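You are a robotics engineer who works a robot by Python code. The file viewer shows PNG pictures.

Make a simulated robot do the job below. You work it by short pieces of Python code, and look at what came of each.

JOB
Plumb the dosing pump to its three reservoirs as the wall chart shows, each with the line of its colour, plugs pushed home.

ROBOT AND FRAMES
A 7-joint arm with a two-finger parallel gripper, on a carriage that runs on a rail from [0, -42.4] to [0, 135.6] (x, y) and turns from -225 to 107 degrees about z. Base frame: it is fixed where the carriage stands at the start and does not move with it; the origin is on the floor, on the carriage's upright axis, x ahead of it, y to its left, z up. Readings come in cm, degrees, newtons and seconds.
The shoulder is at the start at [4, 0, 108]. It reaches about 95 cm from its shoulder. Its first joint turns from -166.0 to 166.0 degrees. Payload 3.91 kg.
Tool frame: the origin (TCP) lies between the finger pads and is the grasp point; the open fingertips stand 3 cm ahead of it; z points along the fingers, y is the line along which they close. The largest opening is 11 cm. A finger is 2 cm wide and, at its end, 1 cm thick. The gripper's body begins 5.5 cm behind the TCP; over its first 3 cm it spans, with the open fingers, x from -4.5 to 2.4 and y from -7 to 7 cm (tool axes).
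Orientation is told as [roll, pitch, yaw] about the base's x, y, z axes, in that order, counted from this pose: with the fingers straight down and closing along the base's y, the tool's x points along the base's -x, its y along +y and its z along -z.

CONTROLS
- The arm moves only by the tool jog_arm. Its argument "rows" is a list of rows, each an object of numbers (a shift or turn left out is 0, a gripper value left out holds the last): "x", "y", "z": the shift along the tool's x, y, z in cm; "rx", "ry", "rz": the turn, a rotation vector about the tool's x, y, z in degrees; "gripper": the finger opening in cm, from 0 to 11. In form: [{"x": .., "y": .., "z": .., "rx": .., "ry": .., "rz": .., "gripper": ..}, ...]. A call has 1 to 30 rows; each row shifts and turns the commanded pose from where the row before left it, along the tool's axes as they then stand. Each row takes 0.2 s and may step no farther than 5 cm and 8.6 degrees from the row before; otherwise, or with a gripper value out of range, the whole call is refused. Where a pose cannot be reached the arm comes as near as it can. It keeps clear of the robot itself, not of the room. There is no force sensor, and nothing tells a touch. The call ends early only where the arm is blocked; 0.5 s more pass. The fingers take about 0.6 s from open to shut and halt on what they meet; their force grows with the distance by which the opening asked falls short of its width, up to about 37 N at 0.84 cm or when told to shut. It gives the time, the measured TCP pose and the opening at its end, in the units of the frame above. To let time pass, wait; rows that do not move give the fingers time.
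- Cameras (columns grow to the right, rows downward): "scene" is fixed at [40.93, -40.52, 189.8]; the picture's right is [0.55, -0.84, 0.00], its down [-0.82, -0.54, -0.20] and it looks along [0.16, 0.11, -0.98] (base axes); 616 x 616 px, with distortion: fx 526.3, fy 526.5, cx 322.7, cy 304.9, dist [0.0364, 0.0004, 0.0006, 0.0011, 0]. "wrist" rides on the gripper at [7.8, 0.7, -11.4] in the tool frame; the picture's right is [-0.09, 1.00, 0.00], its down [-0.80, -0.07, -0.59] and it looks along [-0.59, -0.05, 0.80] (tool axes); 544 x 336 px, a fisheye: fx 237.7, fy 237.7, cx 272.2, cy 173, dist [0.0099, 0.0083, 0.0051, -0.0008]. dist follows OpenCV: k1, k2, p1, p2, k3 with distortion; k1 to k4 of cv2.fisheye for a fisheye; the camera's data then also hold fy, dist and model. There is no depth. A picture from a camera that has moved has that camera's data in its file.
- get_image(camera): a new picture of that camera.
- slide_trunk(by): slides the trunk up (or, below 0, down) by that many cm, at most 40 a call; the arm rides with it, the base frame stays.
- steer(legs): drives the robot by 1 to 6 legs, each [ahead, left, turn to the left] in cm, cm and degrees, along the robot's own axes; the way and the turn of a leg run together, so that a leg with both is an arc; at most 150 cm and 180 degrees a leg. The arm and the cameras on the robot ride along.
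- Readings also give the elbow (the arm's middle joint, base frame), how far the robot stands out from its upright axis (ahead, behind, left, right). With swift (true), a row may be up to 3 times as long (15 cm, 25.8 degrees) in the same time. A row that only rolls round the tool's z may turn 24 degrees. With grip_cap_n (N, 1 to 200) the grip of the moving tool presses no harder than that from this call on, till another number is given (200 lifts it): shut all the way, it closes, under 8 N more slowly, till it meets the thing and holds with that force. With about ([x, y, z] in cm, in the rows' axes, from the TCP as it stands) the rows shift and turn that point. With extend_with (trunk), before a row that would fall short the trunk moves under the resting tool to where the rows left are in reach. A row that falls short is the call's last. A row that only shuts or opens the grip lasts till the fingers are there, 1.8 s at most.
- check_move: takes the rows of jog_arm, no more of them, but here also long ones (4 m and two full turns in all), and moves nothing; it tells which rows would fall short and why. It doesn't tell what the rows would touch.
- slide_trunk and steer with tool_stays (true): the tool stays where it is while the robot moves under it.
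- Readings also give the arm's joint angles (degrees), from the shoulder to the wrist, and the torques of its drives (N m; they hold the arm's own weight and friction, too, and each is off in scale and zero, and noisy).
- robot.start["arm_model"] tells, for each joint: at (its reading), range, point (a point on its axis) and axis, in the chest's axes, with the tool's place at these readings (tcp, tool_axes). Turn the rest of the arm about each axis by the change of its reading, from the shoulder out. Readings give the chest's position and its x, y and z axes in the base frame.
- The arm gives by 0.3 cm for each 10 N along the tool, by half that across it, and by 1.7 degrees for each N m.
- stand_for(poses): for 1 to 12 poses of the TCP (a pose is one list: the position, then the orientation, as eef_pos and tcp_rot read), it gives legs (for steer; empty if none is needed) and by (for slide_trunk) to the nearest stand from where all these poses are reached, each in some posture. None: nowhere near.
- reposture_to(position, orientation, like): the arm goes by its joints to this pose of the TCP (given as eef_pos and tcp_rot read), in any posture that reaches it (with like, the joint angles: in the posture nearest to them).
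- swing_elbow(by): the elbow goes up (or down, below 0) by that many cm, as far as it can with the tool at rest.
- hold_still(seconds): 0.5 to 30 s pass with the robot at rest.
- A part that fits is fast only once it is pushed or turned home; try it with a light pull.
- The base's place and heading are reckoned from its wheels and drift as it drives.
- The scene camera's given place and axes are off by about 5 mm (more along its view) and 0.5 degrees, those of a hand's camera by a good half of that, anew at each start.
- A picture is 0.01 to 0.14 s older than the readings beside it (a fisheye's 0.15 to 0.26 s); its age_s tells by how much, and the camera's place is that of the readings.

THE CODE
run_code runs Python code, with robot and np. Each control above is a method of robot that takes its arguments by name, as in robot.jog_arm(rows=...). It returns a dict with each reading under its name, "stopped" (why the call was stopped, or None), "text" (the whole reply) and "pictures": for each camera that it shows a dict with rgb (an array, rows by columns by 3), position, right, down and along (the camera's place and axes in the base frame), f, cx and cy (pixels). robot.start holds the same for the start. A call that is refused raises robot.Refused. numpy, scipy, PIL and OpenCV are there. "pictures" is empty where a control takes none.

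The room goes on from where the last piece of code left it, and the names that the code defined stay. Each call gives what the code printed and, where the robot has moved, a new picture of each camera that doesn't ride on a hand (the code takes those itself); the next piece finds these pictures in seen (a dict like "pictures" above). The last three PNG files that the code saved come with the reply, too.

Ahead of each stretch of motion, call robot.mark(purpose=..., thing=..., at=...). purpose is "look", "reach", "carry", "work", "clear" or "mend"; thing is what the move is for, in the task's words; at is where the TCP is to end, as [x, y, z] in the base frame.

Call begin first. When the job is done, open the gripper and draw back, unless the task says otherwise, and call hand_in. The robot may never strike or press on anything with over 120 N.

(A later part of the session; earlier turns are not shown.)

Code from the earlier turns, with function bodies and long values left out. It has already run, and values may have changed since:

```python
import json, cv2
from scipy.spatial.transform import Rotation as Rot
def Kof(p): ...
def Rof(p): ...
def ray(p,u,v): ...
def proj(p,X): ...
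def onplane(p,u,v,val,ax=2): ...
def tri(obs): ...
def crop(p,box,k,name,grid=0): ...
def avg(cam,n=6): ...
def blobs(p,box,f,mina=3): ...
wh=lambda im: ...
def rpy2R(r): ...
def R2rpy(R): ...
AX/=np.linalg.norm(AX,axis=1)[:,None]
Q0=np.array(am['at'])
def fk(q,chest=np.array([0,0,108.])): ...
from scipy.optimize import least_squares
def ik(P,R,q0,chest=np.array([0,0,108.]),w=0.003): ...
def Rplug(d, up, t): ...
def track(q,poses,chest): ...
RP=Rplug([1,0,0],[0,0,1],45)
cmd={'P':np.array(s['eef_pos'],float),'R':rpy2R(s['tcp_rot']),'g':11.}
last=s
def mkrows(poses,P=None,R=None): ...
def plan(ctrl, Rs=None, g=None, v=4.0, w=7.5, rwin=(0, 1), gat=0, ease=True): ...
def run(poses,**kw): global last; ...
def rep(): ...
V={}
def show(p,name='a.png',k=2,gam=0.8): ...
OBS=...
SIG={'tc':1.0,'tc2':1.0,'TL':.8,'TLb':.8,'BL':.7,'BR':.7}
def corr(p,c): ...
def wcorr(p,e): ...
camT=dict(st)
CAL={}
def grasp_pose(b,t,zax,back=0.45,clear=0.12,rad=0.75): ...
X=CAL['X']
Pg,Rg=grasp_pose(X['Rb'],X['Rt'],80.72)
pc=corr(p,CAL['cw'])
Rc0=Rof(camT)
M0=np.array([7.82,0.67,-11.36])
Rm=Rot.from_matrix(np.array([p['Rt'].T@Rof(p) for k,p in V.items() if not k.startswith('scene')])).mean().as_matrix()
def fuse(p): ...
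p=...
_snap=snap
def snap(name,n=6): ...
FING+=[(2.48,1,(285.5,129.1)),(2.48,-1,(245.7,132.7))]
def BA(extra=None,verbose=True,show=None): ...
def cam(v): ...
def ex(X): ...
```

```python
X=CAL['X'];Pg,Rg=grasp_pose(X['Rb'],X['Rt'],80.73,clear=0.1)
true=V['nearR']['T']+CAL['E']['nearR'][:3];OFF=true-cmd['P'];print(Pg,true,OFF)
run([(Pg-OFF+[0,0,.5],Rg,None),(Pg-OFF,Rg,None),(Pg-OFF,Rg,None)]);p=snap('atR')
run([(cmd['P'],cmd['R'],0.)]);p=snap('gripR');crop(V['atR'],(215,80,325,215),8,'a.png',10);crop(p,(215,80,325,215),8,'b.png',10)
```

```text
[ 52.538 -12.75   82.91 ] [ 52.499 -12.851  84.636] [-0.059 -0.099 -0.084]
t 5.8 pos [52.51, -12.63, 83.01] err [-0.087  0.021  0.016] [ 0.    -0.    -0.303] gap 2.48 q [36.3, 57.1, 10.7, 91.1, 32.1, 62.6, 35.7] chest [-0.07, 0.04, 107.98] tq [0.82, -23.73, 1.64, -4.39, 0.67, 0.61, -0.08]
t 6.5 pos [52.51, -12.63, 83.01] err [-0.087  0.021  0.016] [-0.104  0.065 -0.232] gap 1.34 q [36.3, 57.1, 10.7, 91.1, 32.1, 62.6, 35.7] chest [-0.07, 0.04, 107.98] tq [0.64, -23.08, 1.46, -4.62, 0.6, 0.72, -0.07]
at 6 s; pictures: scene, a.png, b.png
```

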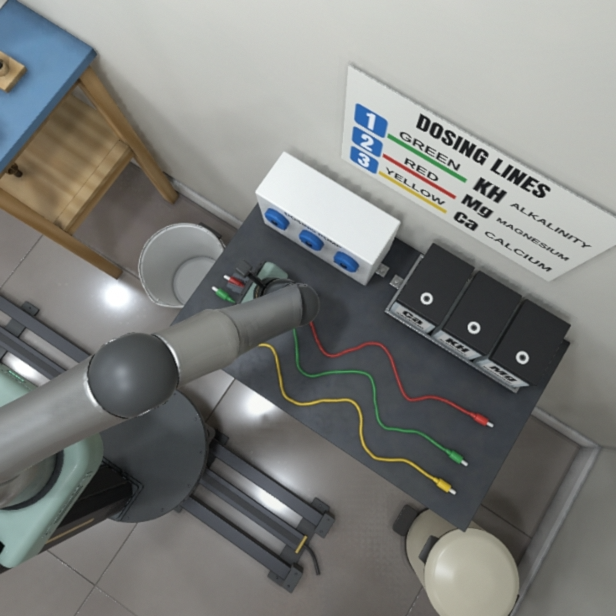

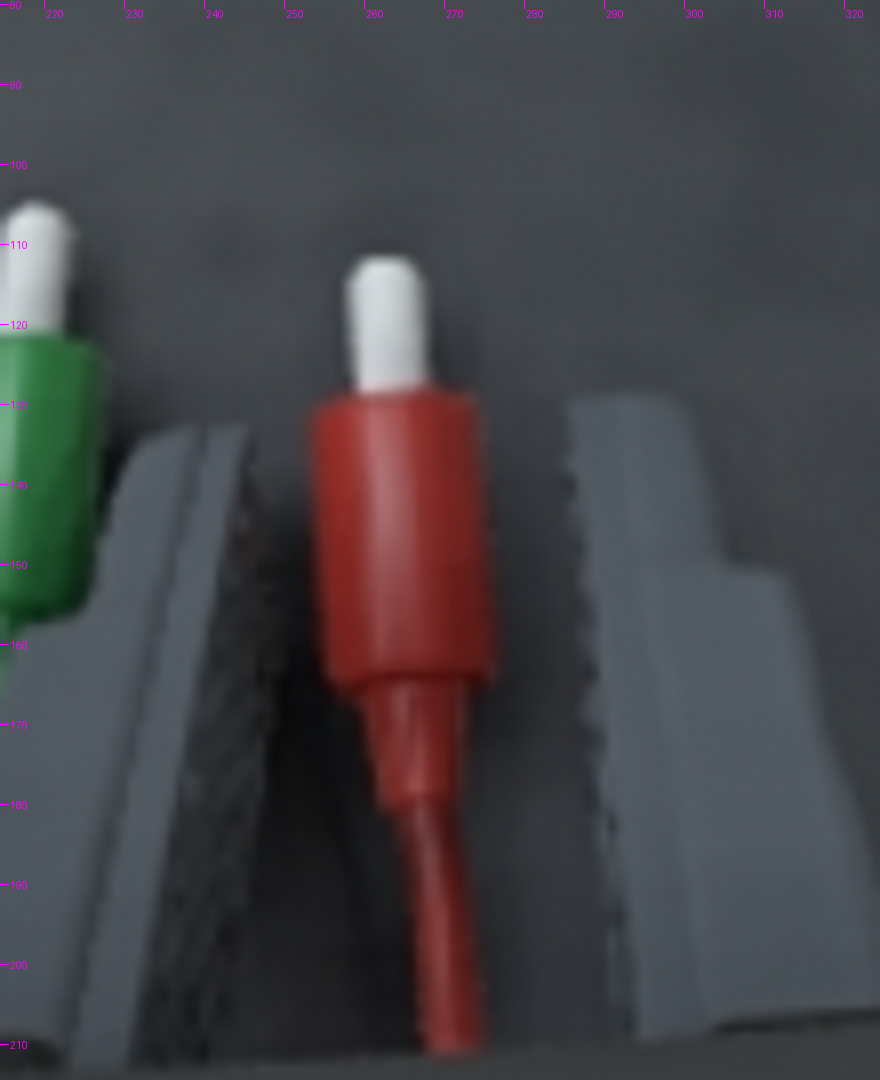

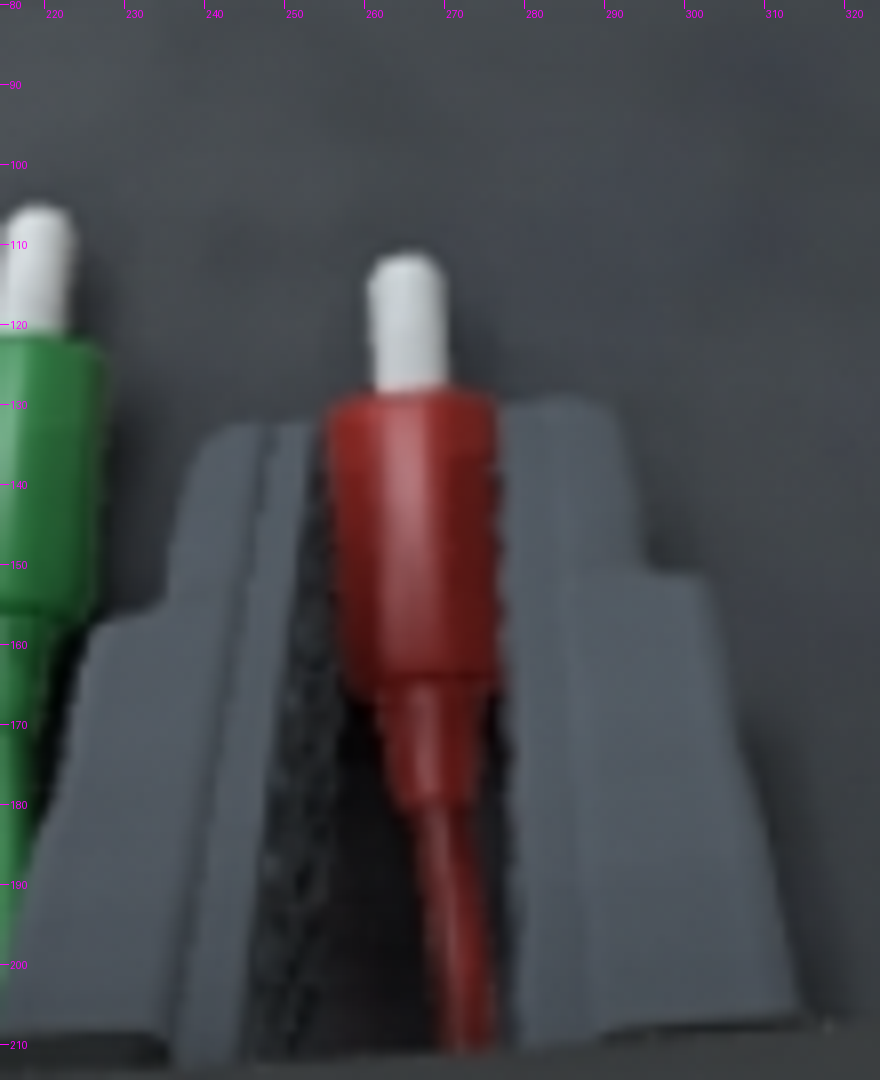

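```python
OBS['atR']=dict(Rt=(262.4,111.5),Rb=(264.6,147.0),Gt=(218.9,104.8))
FING+=[(1.34,1,(276.3,129.8)),(1.34,-1,(254.2,132.0))]
BA(ex,show=['Rb','Rt','p1','p2','Gb'])
def tpose(v):
    e=CAL['E'].get(v,np.zeros(6));return V[v]['T']+e[:3],Rot.from_rotvec(np.radians(e[3:])).as_matrix()@V[v]['Rt']
T,R=tpose('atR');X=CAL['X'];print('true-cmd',T-cmd['P']);tipT=R.T@(X['Rt']-T);bT=R.T@(X['Rb']-T);print(tipT,bT)
cT=corr(camT,CAL['cw']);print(onplane(cT,265.2,111.2,tipT[2],2),proj(cT,[tipT*[1,0,1],bT*[1,0,1]]))
tipT[1]=0
OFF=np.array([-.07,-.04,-.06])
tgt=X['p2']+[-3.5,0,0];Ps=tgt-RP@tipT-OFF;print(Ps)
robot.mark(purpose='carry',thing='red line, plug to pump port 2',at=(X['p2']+[1.3,0,0]-RP@tipT).round(1).tolist())
pl=plan([cmd['P']+[0,0,5],Ps+[-5,1,1.5],Ps],RP,v=3,w=7,rwin=(.1,.92));print(len(pl))
c=robot.check_move(rows=mkrows(pl))['text'];print(c)
if c.startswith('every'):
    run(pl);p=snap('so2');show(p,'a.png');crop(p,(215,50,325,215),7,'b.png',10)
```

```text
preR [-0.104  0.084  0.022  0.04   0.03  -0.023] {'tc': (-0.0, -0.4), 'BL': (-0.1, -0.4)}
mid [-0.056 -0.02  -0.002 -0.058 -0.012  0.195] {'p1': (0.4, -0.2), 'tc': (-0.8, 0.1)}
start [ 0.022  0.032  0.016  0.049 -0.02  -0.011] {'tc': (-0.0, 0.8)}
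scene  {'tc': (-0.6, -0.4)}
nearR [ 0.059 -0.047 -0.001  0.013  0.014 -0.077] {'tc': (0.1, 0.4), 'BL': (0.2, 0.4)}
atR [ 0.067 -0.037 -0.034 -0.005 -0.005  0.002] {}
fing [[-0.1, -0.3], [0.0, 0.2], [-0.5, 0.1], [0.4, -0.3], [0.1, 0.2], [-0.2, -0.1], [0.5, 0.2], [-0.1, -0.2]]
cw [ 0.328 -0.212  0.261 -0.081  0.234  0.087] [0.044 0.099 0.125 0.156 0.133 0.168] 
cs [ 0.133  0.266  0.146 -0.326  0.031  0.343] fg [-0.052  0.076 -0.075] cost 22.003122727868536
Rb [ 52.347 -10.759  80.744] [0.048 0.096 0.147]
Rt [52.202 -8.152 80.744] [0.049 0.103 0.157]
p1 [ 66.882 -13.435  84.864] [0.097 0.097 0.174]
p2 [ 66.902 -21.474  84.864] [0.107 0.097 0.174]
Gb [ 48.928 -10.019  80.745] [0.06  0.106 0.152]
true-cmd [ 0.016  0.031 -0.044]
[ 1.612 -0.183  4.73 ] [-0.234 -0.172  2.884]
[1.616 0.012 4.73 ] [[265.038 111.264]
 [267.158 146.736]]
[ 58.987 -21.434  87.129]
16
every row is in reach
t 10.1 pos [58.77, -21.44, 86.97] err [-0.217 -0.006 -0.159] [-0.282 -0.101  0.117] gap 1.34 q [37.6, 43.3, 11.6, 115.3, 140.4, 22.5, 10.3] chest [-0.07, 0.05, 108.02] tq [0.48, -21.0, 0.84, -4.22, 0.3, 0.95, -0.1]
at 10 s; pictures: scene, a.png, b.png
```

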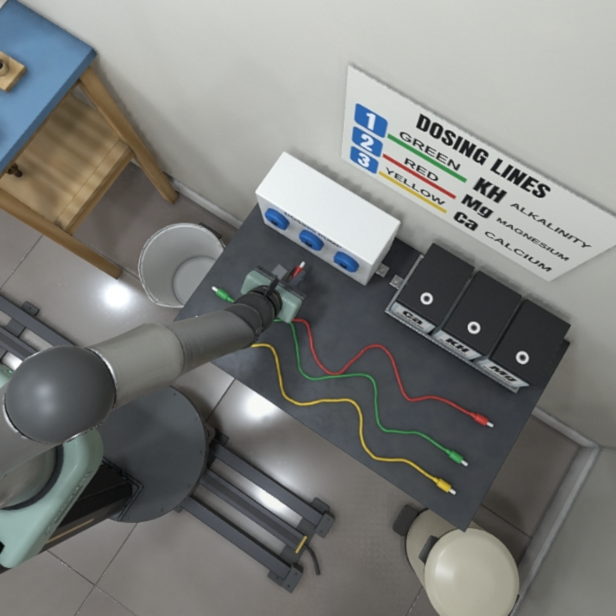

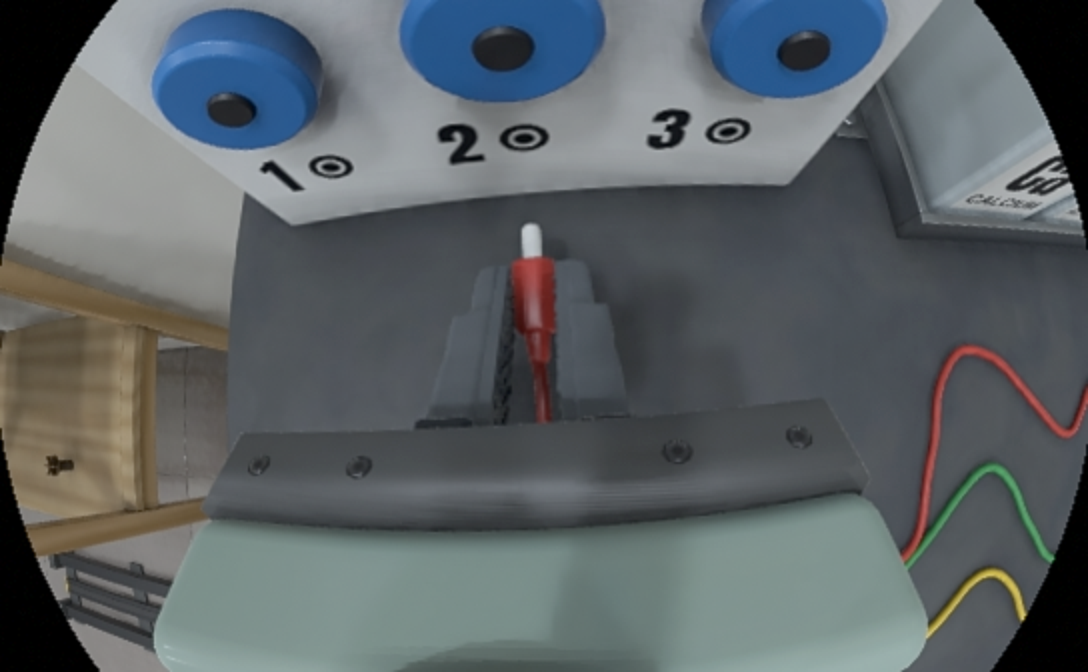

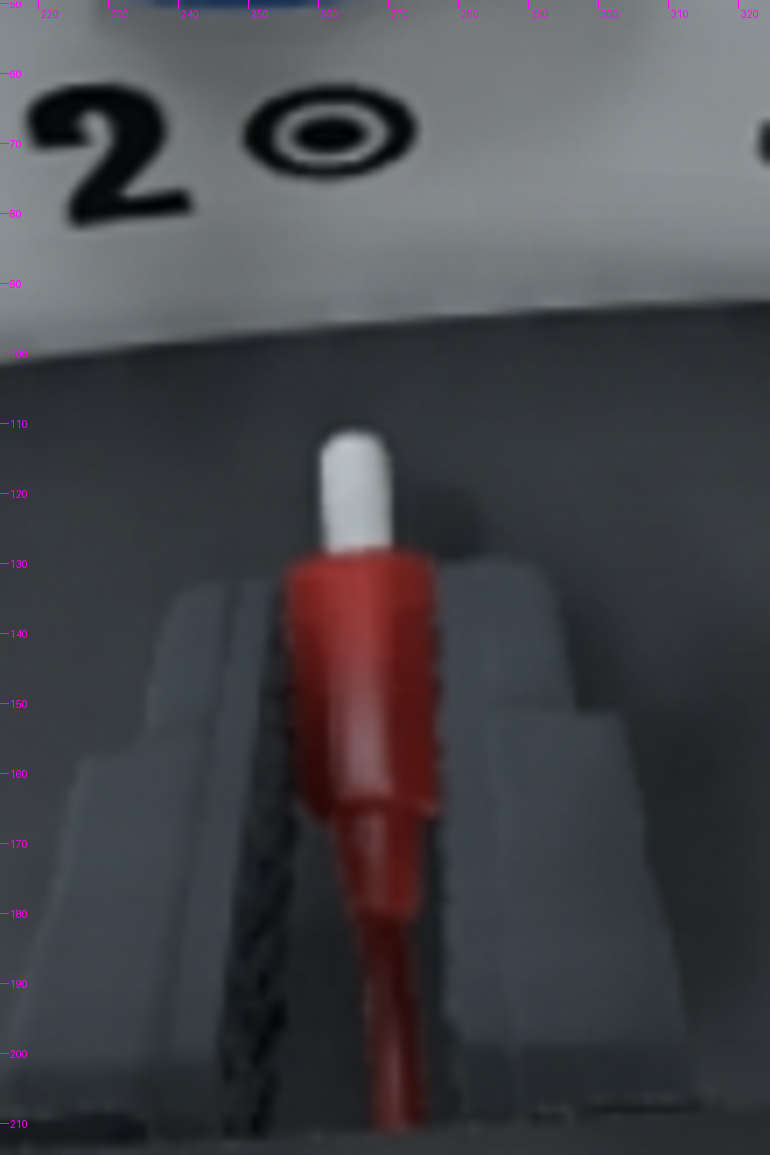

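```python
from scipy.ndimage import map_coordinates
from scipy.special import erf
def unproj(p,uv):
    n=cv2.fisheye.undistortPoints(uv[None].astype(float),Kof(p),np.array(p['dist'],float))[0] if p['model']=='fisheye' else cv2.undistortPoints(uv[:,None].astype(float),Kof(p),np.array(p['dist'],float))[:,0]
    d=np.c_[n,np.ones(len(n))]@Rof(p).T;return d/np.linalg.norm(d,axis=1)[:,None]
def ringfit(v,u0,val,ax=0,radii=(.36,.6,.9),Rmax=1.25,lev=None,mask=None,free=True):
    p=cam(v);g=(p['rgb'].astype(float)).mean(2);C=onplane(p,*u0,val,ax);oa=[i for i in range(3) if i!=ax]
    uu,vv=np.meshgrid(np.arange(int(u0[0])-35,int(u0[0])+36),np.arange(int(u0[1])-35,int(u0[1])+36));uv=np.c_[uu.ravel(),vv.ravel()]
    uv=uv[(uv[:,0]>=0)&(uv[:,1]>=0)&(uv[:,0]<g.shape[1])&(uv[:,1]<g.shape[0])]
    def pl(uv):
        d=unproj(p,uv);return (p['position']+d*((val-p['position'][ax])/d[:,ax])[:,None])[:,oa]
    W=pl(uv);m=np.linalg.norm(W-C[oa],axis=1)<Rmax
    if mask is not None: m&=mask(uv)
    uv=uv[m];W=W[m];Wu=pl(uv+[.5,0])-pl(uv-[.5,0]);Wv=pl(uv+[0,.5])-pl(uv-[0,.5]);I=g[uv[:,1],uv[:,0]]
    def f(x,out=False):
        D=W-x[:2];r=np.linalg.norm(D,axis=1)+1e-9;n=D/r[:,None];gr=np.hypot((n*Wu).sum(1),(n*Wv).sum(1))
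        rs=x[3:] if free else radii
        A=np.c_[np.ones(len(r)),np.array([erf((r-ri)/gr/x[2]) for ri in rs]).T]
        co=np.linalg.lstsq(A,I,rcond=None)[0];return A@co-I
    so=least_squares(f,np.r_[C[oa],1.,radii if free else []],loss='soft_l1',f_scale=5)
    C2=C.copy();C2[oa]=so.x[:2];u=proj(p,C2)[0];print(v,u.round(2),C2,'blur,radii',so.x[2:],'rms',np.sqrt(np.mean(so.fun**2)).round(1));return tuple(u)
OBS['so2']=dict(h1=(115.3,54.7),h2=(251.3,24.0),h3=(402.0,24.8),BL=(146.5,112.3),BR=(393.5,91.8))
for k,u in dict(p1=(165,83),p2=(261.6,68.4),p3=(363.5,65)).items(): OBS['so2'][k]=ringfit('so2',u,66.9)
for v,k in [('nearR','p1'),('nearR','p2'),('preR','p1'),('mid','p1')]: OBS[v][k]=ringfit(v,OBS[v][k],66.9)
for v in ('atR',):
    for k in ('p1','p2'): OBS[v][k]=ringfit(v,proj(cam(v),CAL['X'][k])[0],66.9)
crop(V['so2'],(90,30,190,125),9,'a.png',10);crop(V['so2'],(225,0,425,105),7,'b.png',10);show(V['atR'],'c.png')
```

```text
code15:19: RuntimeWarning: divide by zero encountered in divide
  A=np.c_[np.ones(len(r)),np.array([erf((r-ri)/gr/x[2]) for ri in rs]).T]
so2 [164.97  83.15] [ 66.9   -13.32   84.763] blur,radii [0.891 0.378 0.626 0.928] rms 7.4
so2 [261.6   68.72] [ 66.9   -21.346  84.784] blur,radii [0.868 0.374 0.624 0.933] rms 8.9
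so2 [363.69  65.34] [ 66.9   -29.392  84.793] blur,radii [0.899 0.377 0.629 0.929] rms 7.8
nearR [476.1  174.29] [ 66.9   -13.439  84.834] blur,radii [0.808 0.39  0.622 0.937] rms 8.3
nearR [475.98 288.58] [ 66.9   -21.491  84.852] blur,radii [0.761 0.392 0.622 0.94 ] rms 7.8
preR [433.62 174.39] [ 66.9   -13.441  84.822] blur,radii [0.764 0.371 0.633 0.933] rms 7.2
mid [400.35 183.19] [ 66.9   -13.494  84.797] blur,radii [0.831 0.374 0.603 0.929] rms 7.9
atR [492.23 173.22] [ 66.9   -13.45   84.877] blur,radii [0.784 0.393 0.618 0.938] rms 8.4
atR [490.78 298.46] [ 66.9   -21.502  84.889] blur,radii [0.761 0.392 0.621 0.941] rms 9.0
at 10 s; pictures: a.png, b.png, c.png
```

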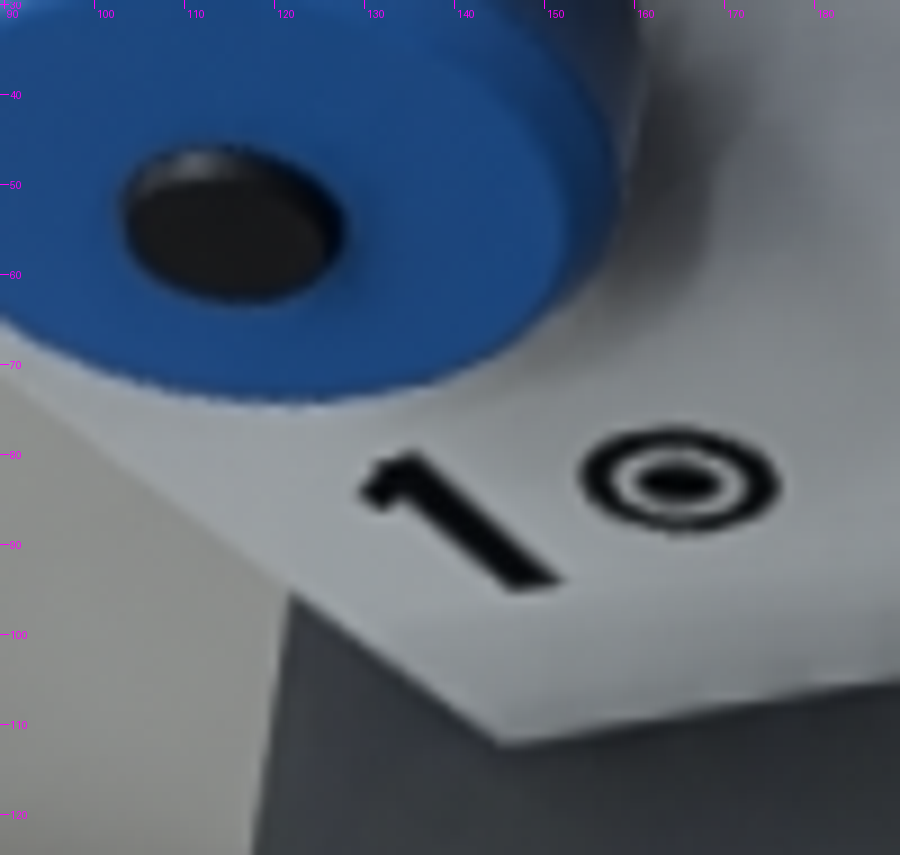

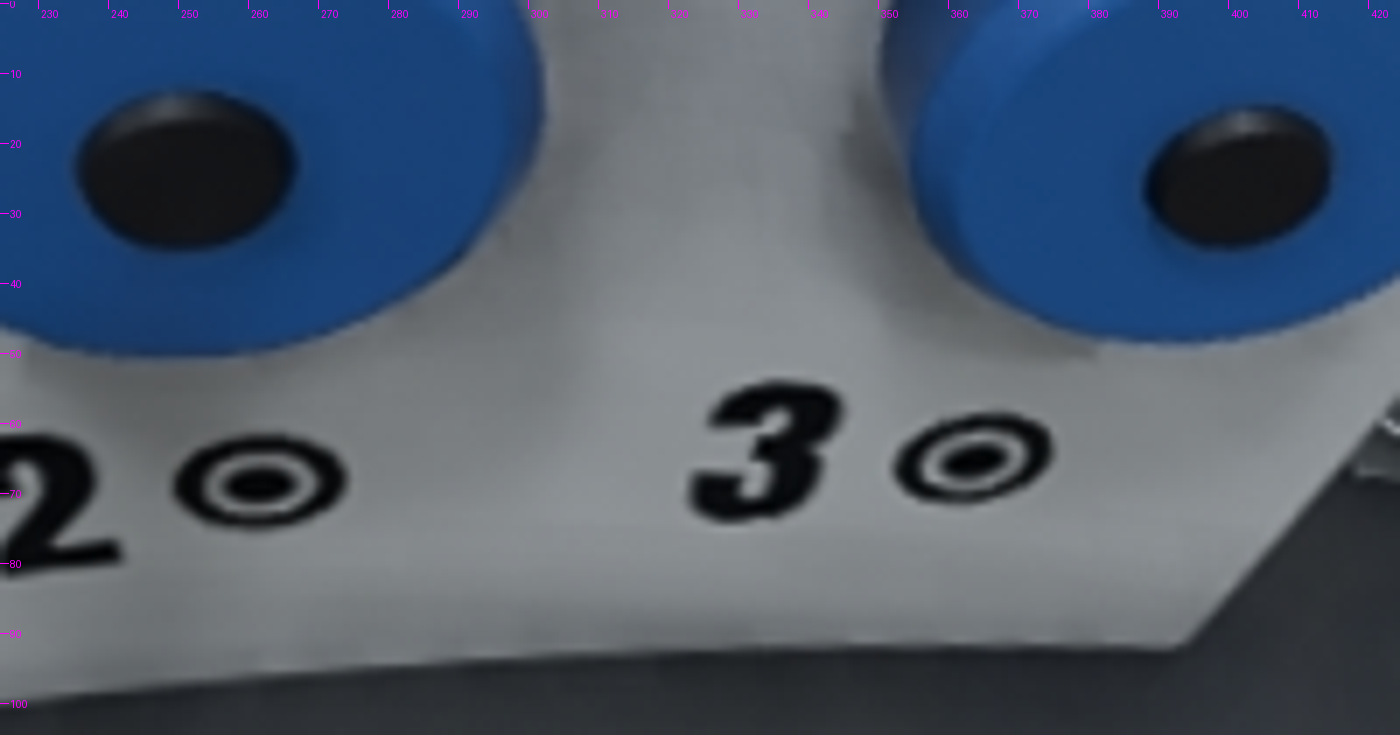

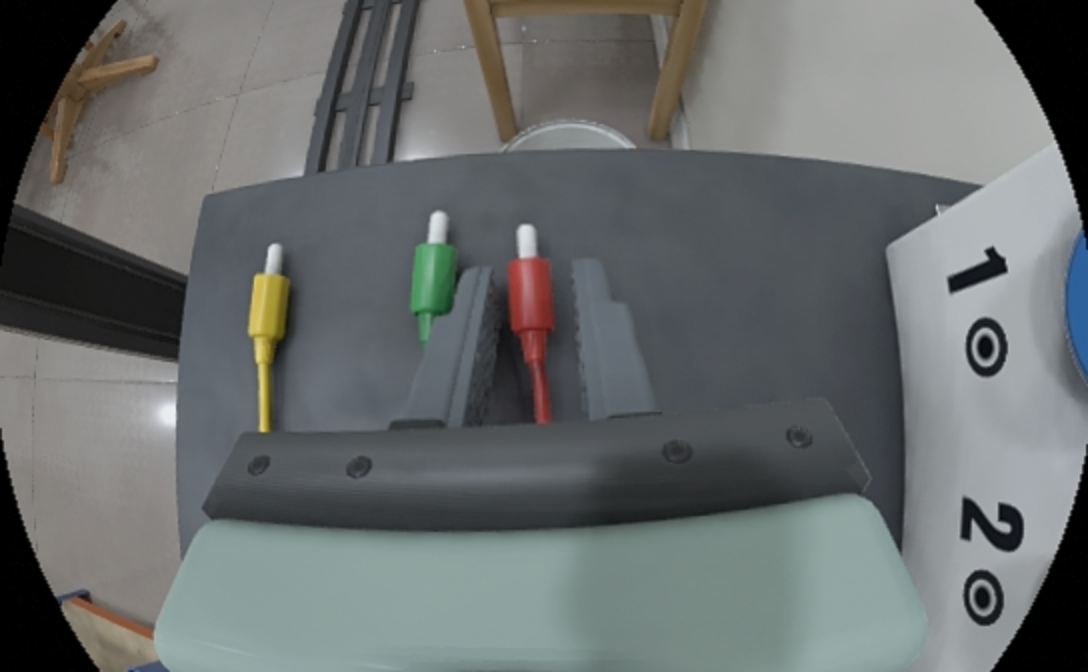

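```python
OBS['so2'].update(h1=(115.2,54.6),h2=(251.2,23.9),h3=(401.5,24.9),BL=(145.3,112.5),BR=(393.7,92.2))
OBS['atR'].update(Gb=(216.7,139.5),Yt=(137.4,121.4),Yb=(134.5,152.5),BL=(443.3,123.3))
SIG.update(p1=.15,p2=.15,p3=.15)
for k in('p1','p2','p3'): OBS['start'][k]=ringfit('start',OBS['start'][k],66.9,radii=(.378,.625,.93),free=False,Rmax=1.3)
def ex(X): return [(X[k][2]-X['Rb'][2])/.04 for k in ('Yb','Gb','Yb2','Gb2')]+[(X[k][2]-X['Rb'][2])/.08 for k in ('Yt','Gt','Rt')]+[(X[k][2]-X['h1'][2])/.02 for k in ('h2','h3')]+[(X['p3'][2]-X['p1'][2])/.01]+list((X['p3']+X['p1']-2*X['p2'])/.01)+list(((X['p2']-X['p1'])-(X['h2']-X['h1']))/.03)
BA(ex)
T,R=tpose('atR');X=CAL['X'];tipT=R.T@(X['Rt']-T);print(tipT);tipT=onplane(corr(camT,CAL['cw']),265.1,111.2,tipT[2],2);print(tipT)
T,R=tpose('so2');print('true-cmd',T-cmd['P'],np.degrees(Rot.from_matrix(R@cmd['R'].T).as_rotvec()),'tip',T+R@tipT,'to port',X['p2']-(T+R@tipT))
```

```text
start [356.42 186.98] [ 66.9   -13.468  84.94 ] blur,radii [0.802] rms 10.0
start [329.48 189.14] [ 66.9   -21.473  84.891] blur,radii [1.311] rms 9.4
start [301.21 191.54] [ 66.9   -29.547  84.975] blur,radii [1.168] rms 10.1
preR [-0.104  0.067  0.054  0.021 -0.003 -0.001] {'Yb': (0.4, -0.1), 'Rt': (-0.4, 0.1), 'tc': (-0.0, -0.6), 'h1': (0.1, 0.5), 'h2': (0.1, 0.6)}
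mid [-0.013 -0.013  0.006 -0.046 -0.035  0.131] {'tc': (-0.9, 0.1), 'Yt': (-0.4, 0.3), 'Gb': (-0.2, 0.5)}
start [ 0.05   0.035  0.043  0.07  -0.029 -0.041] {'p3': (-0.6, -0.1), 'p2': (-0.4, -0.0), 'BR': (0.4, 0.1), 'Yt': (0.5, 0.2), 'Rt': (0.4, 0.0), 'tc': (0.3, 0.9)}
scene  {'BL': (-0.4, 0.0), 'h2': (0.6, -0.1), 'tc': (-0.7, -0.3)}
nearR [ 0.047 -0.034 -0.05   0.017  0.013 -0.061] {'BL': (0.9, 0.9)}
atR [ 0.034 -0.007 -0.117  0.002  0.081  0.028] {'Yb': (-0.8, -0.1)}
so2 [ 0.024 -0.181  0.05  -0.021 -0.047  0.043] {'h1': (-1.0, 0.2), 'h3': (-0.7, 0.3), 'BL': (-1.1, 0.3), 'BR': (1.2, -0.1), 'p2': (0.4, 0.0)}
fing [[-0.1, -0.2], [-0.2, 0.1], [-0.7, 0.2], [0.3, -0.3], [-0.1, 0.3], [-0.4, -0.1], [0.3, 0.2], [-0.3, -0.2]]
cw [ 0.361 -0.234  0.323 -0.036  0.162  0.001] [0.029 0.061 0.113 0.097 0.084 0.147] 
cs [ 0.141  0.25   0.12  -0.325  0.038  0.344] fg [-0.047  0.072 -0.034] cost 83.59374083540085
BL [66.941 -8.549 80.11 ] [0.149 0.113 0.253]
BR [ 66.987 -34.44   80.209] [0.156 0.132 0.284]
Gb [ 48.957 -10.049  80.715] [0.045 0.068 0.136]
Gb2 [ 46.998 -68.011  80.732] [0.167 0.139 0.138]
Gt [48.996 -7.433 80.757] [0.047 0.073 0.14 ]
Rb [ 52.343 -10.725  80.724] [0.041 0.064 0.133]
Rt [52.193 -8.14  80.746] [0.044 0.071 0.144]
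TL [67.221 -8.455 96.364] [0.225 0.162 0.283]
TLb [76.974 -8.548 96.638] [0.242 0.165 0.271]
Yb [ 41.947 -10.658  80.687] [0.052 0.069 0.134]
Yb2 [ 41.09  -68.704  80.735] [0.163 0.146 0.138]
Yt [41.936 -8.077 80.712] [0.055 0.073 0.136]
h1 [ 65.438 -13.408  91.283] [0.066 0.073 0.129]
h2 [ 65.497 -21.533  91.268] [0.071 0.071 0.13 ]
h3 [ 65.435 -29.51   91.32 ] [0.083 0.08  0.13 ]
p1 [ 67.152 -13.336  84.465] [0.073 0.071 0.147]
p2 [ 67.195 -21.532  84.445] [0.075 0.068 0.148]
p3 [ 67.238 -29.728  84.466] [0.085 0.084 0.148]
tc [35.936 -4.49  79.736] [0.142 0.137 0.238]
tc2 [ 35.955 -76.825  79.102] [0.239 0.409 0.792]
[ 1.658 -0.155  4.657]
[1.664 0.02  4.657]
true-cmd [-0.188 -0.164 -0.094] [-0.345 -0.163  0.111] tip [ 63.275 -21.622  84.931] to port [ 3.92   0.09  -0.487]
at 10 s; pictures: none, as the robot has not moved
```

```python
import time
def fproj(p,X,di=None):
    c=(np.atleast_2d(X)-p['position'])@Rof(p);k=p['dist'];f=p['f'];fy=p['fy'];cx,cy=p['cx'],p['cy']
    if p['model']!='fisheye': return proj(p,X)
    r=np.hypot(c[:,0],c[:,1])+1e-12;th=np.arctan2(r,c[:,2]);k0=k[0]
    if di is not None: f=f+di[0];fy=fy+di[0];cx+=di[1];cy+=di[2];k0=k0+di[3]*.01
    td=th*(1+k0*th**2+k[1]*th**4+k[2]*th**6+k[3]*th**8);return np.c_[cx+f*td*c[:,0]/r,cy+fy*td*c[:,1]/r]
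def BA(extra=None,verbose=True,show=None,si=1e-3,store=True):
    names=sorted({k for o in OBS.values() for k in o if sum(k in oo for oo in OBS.values())>=2})
    views=[v for v in OBS if not v.startswith('scene')]
    X0=np.array([CAL['X'][k] if k in CAL['X'] else tri([(cam(v),*OBS[v][k]) for v in OBS if k in OBS[v]])[0] for k in names])
    def unpack(x): return x[:6],x[6:12],x[12:19],x[19:19+6*len(views)].reshape(-1,6),dict(zip(names,x[19+6*len(views):].reshape(-1,3)))
    def f(x,pr=False):
        cw,cs,fg,E,X=unpack(x);di=fg[3:];r=[cw[:3]/.3,cw[3:]/.35,cs[:3]/.6,cs[3:]/.5,fg/np.array([.1,.1,.1,si,si,si,si]),(E[:,:3]/.07).ravel(),(E[:,3:]/.07).ravel()]
        for v in OBS:
            p=corr(V[v],cs) if v.startswith('scene') else wcorr(corr(V[v],cw),E[views.index(v)])
            ks=[k for k in OBS[v] if k in X]
            if not ks: continue
            d=fproj(p,np.array([X[k] for k in ks]),di)-np.array([OBS[v][k] for k in ks])
            if pr: print(v,'' if v.startswith('scene') else E[views.index(v)],{k:tuple(np.round(dd,1).tolist()) for k,dd in zip(ks,d) if abs(dd).max()>.35})
            r.append((d/np.array([SIG.get(k,.3) for k in ks])[:,None]).ravel())
        d=fproj(corr(camT,cw),np.array([[1+fg[0],sg*(g/2+fg[1]),3+fg[2]] for g,sg,_ in FING]),di)-np.array([u for _,_,u in FING]);r.append(d.ravel()/.5)
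        if pr: print('fing',d.round(1).tolist())
        if extra: r.append(np.array(extra(X)))
        return np.concatenate(r)
    x=np.r_[CAL['cw'],CAL['cs'],np.zeros(7+6*len(views)),X0.ravel()]
    for it in range(6):
        r0=f(x);J=np.array([(f(x+1e-5*e)-r0)/1e-5 for e in np.eye(len(x))]).T
        w=np.ones(len(r0)) if it<2 else (1+(r0/2.5)**2)**-.25
        dx=np.linalg.lstsq(J*w[:,None],-r0*w,rcond=None)[0];x=x+dx
    cw,cs,fg,E,X=unpack(x);C=np.linalg.inv((J*w[:,None]).T@(J*w[:,None]));S=unpack(np.sqrt(np.diag(C)))
    if store: CAL.update(cw=cw,cs=cs,fg=fg,E=dict(zip(views,E)),X=X)
    if verbose: f(x,True)
    print('cw',cw,S[0],'\ncs',cs,'fg',fg,'chi2',(f(x)**2).sum(),'dof',len(r0)-len(x),'step',abs(dx).max())
    for k in (show or names): print(k,X[k],S[4][k])
t0=time.time();BA(ex,si=2,show=['Rb','Rt','p1','p2','p3','h1','h2','h3'],store=False);BA(ex,show=['Rb','Rt','p1','p2','p3','h1','h2','h3']);print(time.time()-t0)
T,R=tpose('atR');X=CAL['X'];tipT=R.T@(X['Rt']-T);print(tipT);tipT=onplane(corr(camT,CAL['cw']),265.1,111.2,tipT[2],2);print(tipT)
T,R=tpose('so2');print('true-cmd',T-cmd['P'],np.degrees(Rot.from_matrix(R@cmd['R'].T).as_rotvec()),'tip',T+R@tipT,'to port',X['p2']-(T+R@tipT))
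```

```text
preR [-0.096  0.101  0.013  0.041  0.018 -0.031] {'tc': (-0.0, -0.4)}
mid [-0.056 -0.029  0.006 -0.064 -0.025  0.246] {'BL': (-0.1, 0.4), 'tc': (-0.7, 0.1), 'Gb': (-0.2, 0.4)}
start [ 0.044  0.039  0.013  0.06  -0.022 -0.014] {'tc': (0.0, 0.8)}
scene  {'tc': (-0.6, -0.4)}
nearR [ 0.069 -0.027 -0.01   0.014 -0.013 -0.081] {'tc': (0.1, 0.5), 'BL': (0.3, 0.6)}
atR [ 0.067 -0.005 -0.051 -0.005  0.05  -0.002] {'Yb': (-0.5, -0.1), 'BL': (-0.7, -0.1)}
so2 [-0.03  -0.066  0.028  0.015 -0.008 -0.005] {'BL': (-0.4, -0.3)}
fing [[-0.0, -0.3], [-0.1, 0.2], [-0.6, 0.1], [0.4, -0.3], [0.0, 0.2], [-0.2, -0.1], [0.4, 0.2], [-0.1, -0.2]]
cw [ 0.332 -0.217  0.368 -0.04  -0.034  0.077] [0.03  0.065 0.136 0.224 0.231 0.142] 
cs [ 0.158  0.267 -0.037 -0.329  0.011  0.368] fg [-0.051  0.073 -0.034 -0.697 -1.068  0.215  0.158] chi2 68.98400663955906 dof 132 step 0.002489921003964569
Rb [ 52.345 -10.669  80.587] [0.039 0.066 0.136]
Rt [52.2   -8.048 80.592] [0.042 0.077 0.149]
p1 [ 66.924 -13.378  84.743] [0.073 0.067 0.14 ]
p2 [ 66.928 -21.426  84.744] [0.075 0.055 0.14 ]
p3 [ 66.932 -29.477  84.745] [0.084 0.064 0.14 ]
h1 [ 65.392 -13.385  91.263] [0.074 0.07  0.133]
h2 [ 65.402 -21.436  91.267] [0.077 0.057 0.134]
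h3 [ 65.395 -29.463  91.265] [0.088 0.066 0.134]
preR [-0.096  0.095  0.006  0.041  0.019 -0.032] {'tc': (-0.0, -0.4)}
mid [-0.044 -0.021  0.01  -0.06  -0.03   0.254] {'BL': (-0.1, 0.4), 'tc': (-0.7, 0.1), 'Gb': (-0.2, 0.4)}
start [ 0.033  0.058  0.019  0.074 -0.021  0.004] {'tc': (-0.0, 0.8)}
scene  {'tc': (-0.6, -0.4)}
nearR [ 0.068 -0.031 -0.018  0.012 -0.009 -0.078] {'tc': (0.1, 0.4), 'BL': (0.3, 0.6)}
atR [ 0.066 -0.008 -0.06  -0.006  0.055  0.001] {'Yb': (-0.5, -0.1), 'BL': (-0.7, -0.1)}
so2 [-0.029 -0.084  0.045  0.021 -0.009 -0.017] {'BL': (-0.4, -0.3)}
fing [[-0.1, -0.3], [-0.1, 0.2], [-0.6, 0.2], [0.4, -0.3], [-0.0, 0.2], [-0.3, -0.1], [0.5, 0.2], [-0.2, -0.2]]
cw [ 0.341 -0.203  0.298  0.001  0.202  0.086] [0.027 0.053 0.106 0.088 0.075 0.14 ] 
cs [ 0.156  0.317  0.133 -0.301  0.009  0.35 ] fg [-0.057  0.075 -0.049 -0.    -0.     0.    -0.   ] chi2 71.24087689486174 dof 132 step 0.002407281480935888
Rb [ 52.349 -10.701  80.626] [0.039 0.054 0.122]
Rt [52.203 -8.086 80.633] [0.041 0.062 0.134]
p1 [ 66.878 -13.414  84.813] [0.058 0.057 0.127]
p2 [ 66.883 -21.445  84.814] [0.06  0.053 0.127]
p3 [ 66.888 -29.479  84.814] [0.07  0.061 0.127]
h1 [ 65.349 -13.423  91.334] [0.057 0.059 0.118]
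h2 [ 65.361 -21.457  91.338] [0.061 0.055 0.118]
h3 [ 65.358 -29.468  91.337] [0.074 0.062 0.118]
2.9201738834381104
[ 1.578 -0.177  4.815]
[1.59  0.005 4.815]
true-cmd [-0.241 -0.067 -0.099] [-0.303 -0.126  0.051] tip [ 63.28  -21.513  84.759] to port [3.603 0.068 0.055]
at 10 s; pictures: none, as the robot has not moved
```

```python
d=X['p2']-(T+R@tipT)
run(plan([cmd['P']+d-[.45,0,0]],v=1.2));p=snap('m2');crop(p,(215,60,325,215),7,'b.png',10)
def portobs(v,keys=('p1','p2','p3'),mask=None):
    OBS.setdefault(v,{})
    for k in keys:
        u=proj(cam(v),CAL['X'][k])[0];OBS[v][k]=ringfit(v,u,CAL['X'][k][0],radii=(.378,.625,.93),free=False,mask=mask)
tu=proj(corr(camT,CAL['cw']),tipT)[0]
nopin=lambda uv: ~((abs(uv[:,0]-tu[0])<7.5)&(uv[:,1]>tu[1]-2.5))
portobs('m2',mask=nopin)
BA(ex,show=['p2'],verbose=False)
def tipnow(v,k):
    T,R=tpose(v);print('true-cmd',T-cmd['P'],np.degrees(Rot.from_matrix(R@cmd['R'].T).as_rotvec()),'tip',T+R@tipT,'to port',CAL['X'][k]-(T+R@tipT));return CAL['X'][k]-(T+R@tipT)
d=tipnow('m2','p2')
```

```text
t 11.2 pos [62.06, -21.33, 87.14] err [-0.08   0.036 -0.043] [-0.282 -0.101  0.017] gap 1.34 q [36.6, 45.4, 13.1, 109.5, 139.3, 18.5, 12.7] chest [-0.06, 0.04, 108.02] tq [0.8, -21.83, 1.42, -5.09, 0.19, 0.78, -0.05]
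m2 [162.82 119.59] [ 66.878 -13.488  85.06 ] blur,radii [0.847] rms 10.6
m2 [264.79 107.06] [ 66.883 -21.369  85.036] blur,radii [0.847] rms 7.1
m2 [372.43 102.43] [ 66.888 -29.305  85.   ] blur,radii [0.829] rms 9.3
cw [ 0.351 -0.191  0.312  0.006  0.191  0.019] [0.025 0.048 0.105 0.084 0.069 0.132] 
cs [ 0.156  0.306  0.105 -0.294  0.016  0.292] fg [-0.074  0.075 -0.045 -0.    -0.     0.     0.   ] chi2 75.36234897923278 dof 138 step 0.0023244479377749153
p2 [ 66.914 -21.424  84.784] [0.056 0.044 0.124]
true-cmd [-0.117 -0.047 -0.016] [-0.28  -0.068  0.025] tip [ 66.555 -21.427  84.892] to port [ 0.359  0.003 -0.108]
at 11 s; pictures: scene, b.png
```

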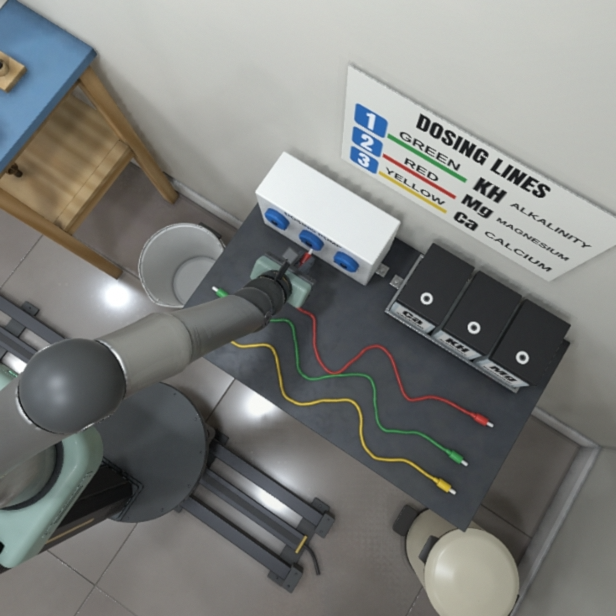

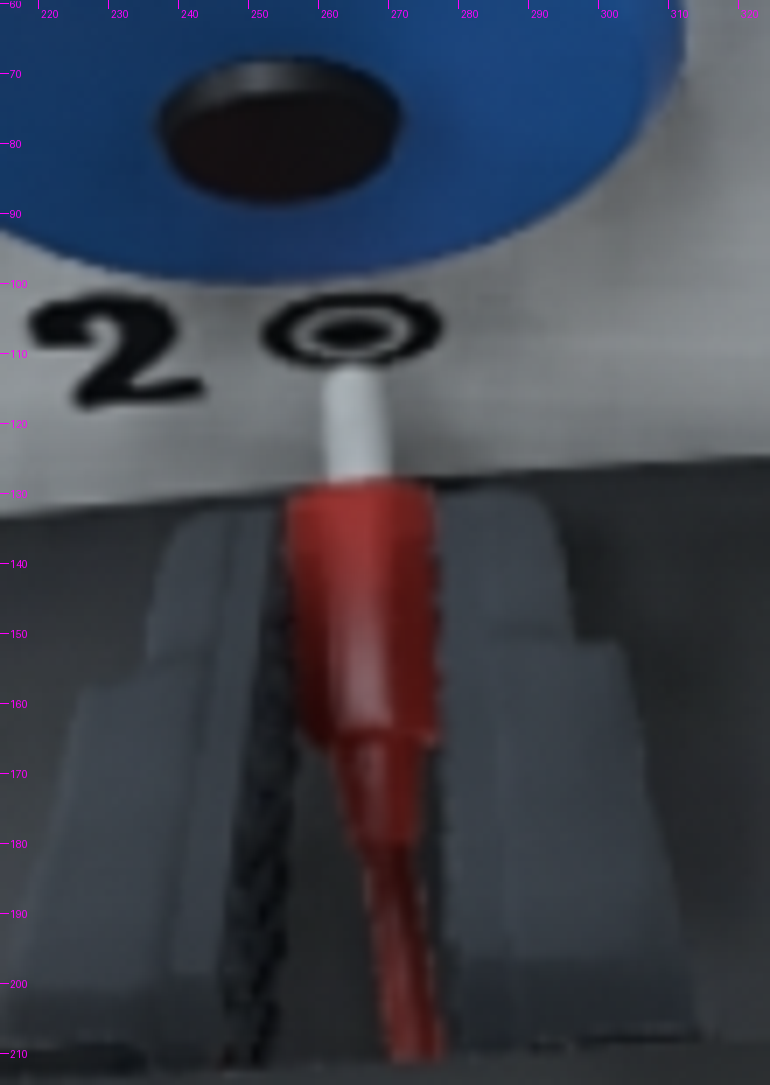

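```python
robot.mark(purpose='work',thing='red line, push plug home in pump port 2',at=(cmd['P']+d+[1.3,0,0]).round(1).tolist())
P0=cmd['P']+d   # commanded place at which the tip is in the face plane
run([(P0-[.25,0,0],RP,None),(P0+[.05,0,0],RP,None),(P0+[.35,0,0],RP,None),(P0+[.7,0,0],RP,None)]);p=snap('i2');crop(p,(215,60,325,215),7,'b.png',10)
def quickpose(v,keys,ref,masks={}):
    # tool shift seen from the neighbouring port rings, with the measured orientation
    U={k:ringfit(v,proj(cam(v),CAL['X'][k])[0],CAL['X'][k][0],radii=(.378,.625,.93),free=False) for k in keys}
    def f(e):
        p=wcorr(corr(V[v],CAL['cw']),e);return np.r_[((fproj(p,np.array([CAL['X'][k] for k in keys]))-np.array([U[k] for k in keys]))/.15).ravel(),e[:3]/.2,e[3:]/.15]
    e=least_squares(f,np.zeros(6)).x;CAL['E'][v]=e;print('e',e);return tipnow(v,ref)
show(p,'a.png');quickpose('i2',['p1','p3'],'p2')
```

```text
t 12.3 pos [63.22, -21.44, 86.99] err [ 0.021 -0.077 -0.086] [-0.282 -0.101  0.017] gap 1.34 q [36.0, 46.5, 13.2, 107.4, 139.1, 17.4, 13.2] chest [-0.11, 0.04, 108.03] tq [-1.01, -20.4, 2.63, -5.7, 0.17, 1.01, -0.03]
i2 [161.19 132.58] [ 66.906 -13.606  85.006] blur,radii [0.774] rms 9.3
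i2 [375.37 115.47] [ 66.92  -29.413  84.973] blur,radii [-0.863] rms 10.1
e [-0.099  0.058  0.047 -0.01   0.     0.04 ]
true-cmd [-0.077 -0.059  0.005] [-0.295 -0.077  0.015] tip [ 67.654 -21.437  84.806] to port [-0.74   0.013 -0.022]
at 12 s; pictures: scene, b.png, a.png
```

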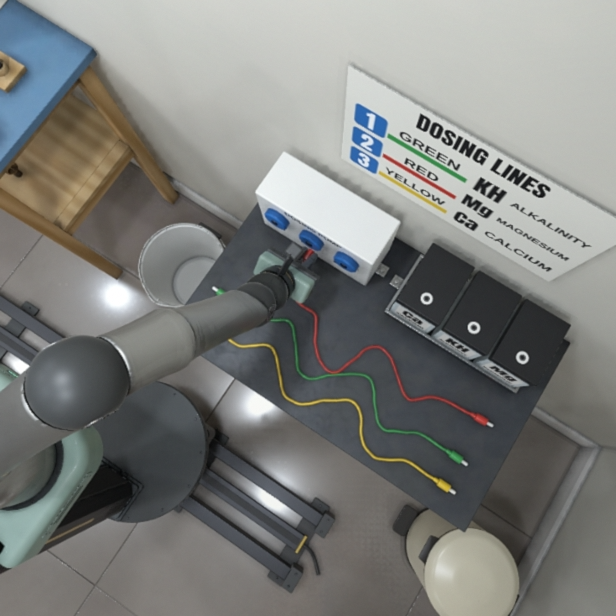

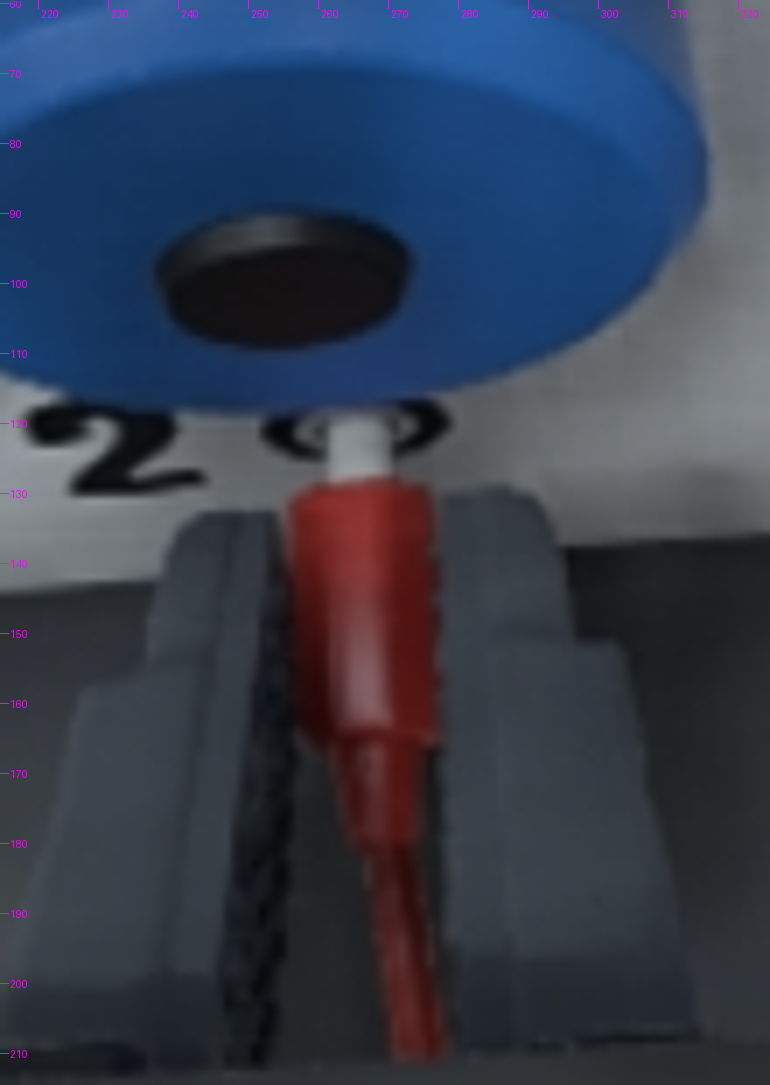

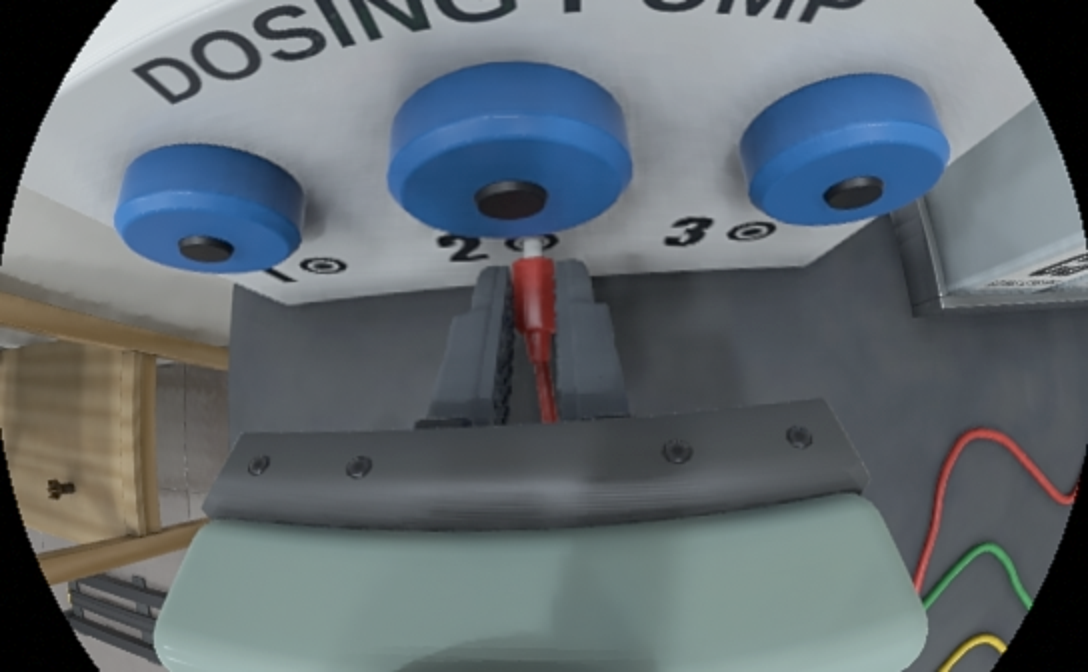

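```python
def force(q,tq,tq0):
    P,R,pts=fk(q);Js=[];Rr=np.eye(3)
    for i in range(7):
        a=Rr@AX[i];Js.append(np.cross(a,(P+R@np.array([0,0,3.5])-pts[i])/100));Rr=Rr@Rot.from_rotvec(AX[i]*np.radians(q[i]-Q0[i])).as_matrix()
    w=1/np.array([1,1,.7,.7,.15,.15,.1]);return np.linalg.lstsq(np.array(Js)*w[:,None],(np.array(tq)-np.array(tq0))*w,rcond=None)[0]
tq0=[0.8,-21.83,1.42,-5.09,0.19,0.78,-0.05];print('F',force(last['joint angles'],last['joint torques'],tq0))
run([(P0+[x,0,0],RP,None) for x in (1.0,1.3,1.55,1.75,1.75)]);print('F',force(last['joint angles'],last['joint torques'],tq0))
p=snap('h2');crop(p,(215,60,325,215),7,'b.png',10);show(p,'a.png');quickpose('h2',['p1','p3'],'p2')
```

```text
F [ 5.179  0.777 -3.92 ]
t 13.3 pos [63.86, -21.41, 87.19] err [-0.389 -0.047  0.114] [-0.213  0.299  0.088] gap 1.34 q [36.3, 47.1, 14.2, 105.9, 138.2, 15.7, 14.0] chest [0.05, -0.0, 108.08] tq [-1.06, -22.0, 3.77, -8.57, 0.26, 2.12, -0.05]
F [10.921 -0.131 -2.851]
h2 [160.67 142.37] [ 66.906 -13.246  84.537] blur,radii [0.905] rms 9.3
h2 [377.23 125.85] [ 66.92  -29.629  84.506] blur,radii [-0.922] rms 18.5
e [ 0.101  0.022 -0.042 -0.01  -0.001  0.032]
true-cmd [-0.319 -0.071  0.034] [-0.248  0.277  0.13 ] tip [ 68.448 -21.439  84.807] to port [-1.534  0.015 -0.023]
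at 13 s; pictures: scene, b.png, a.png
```

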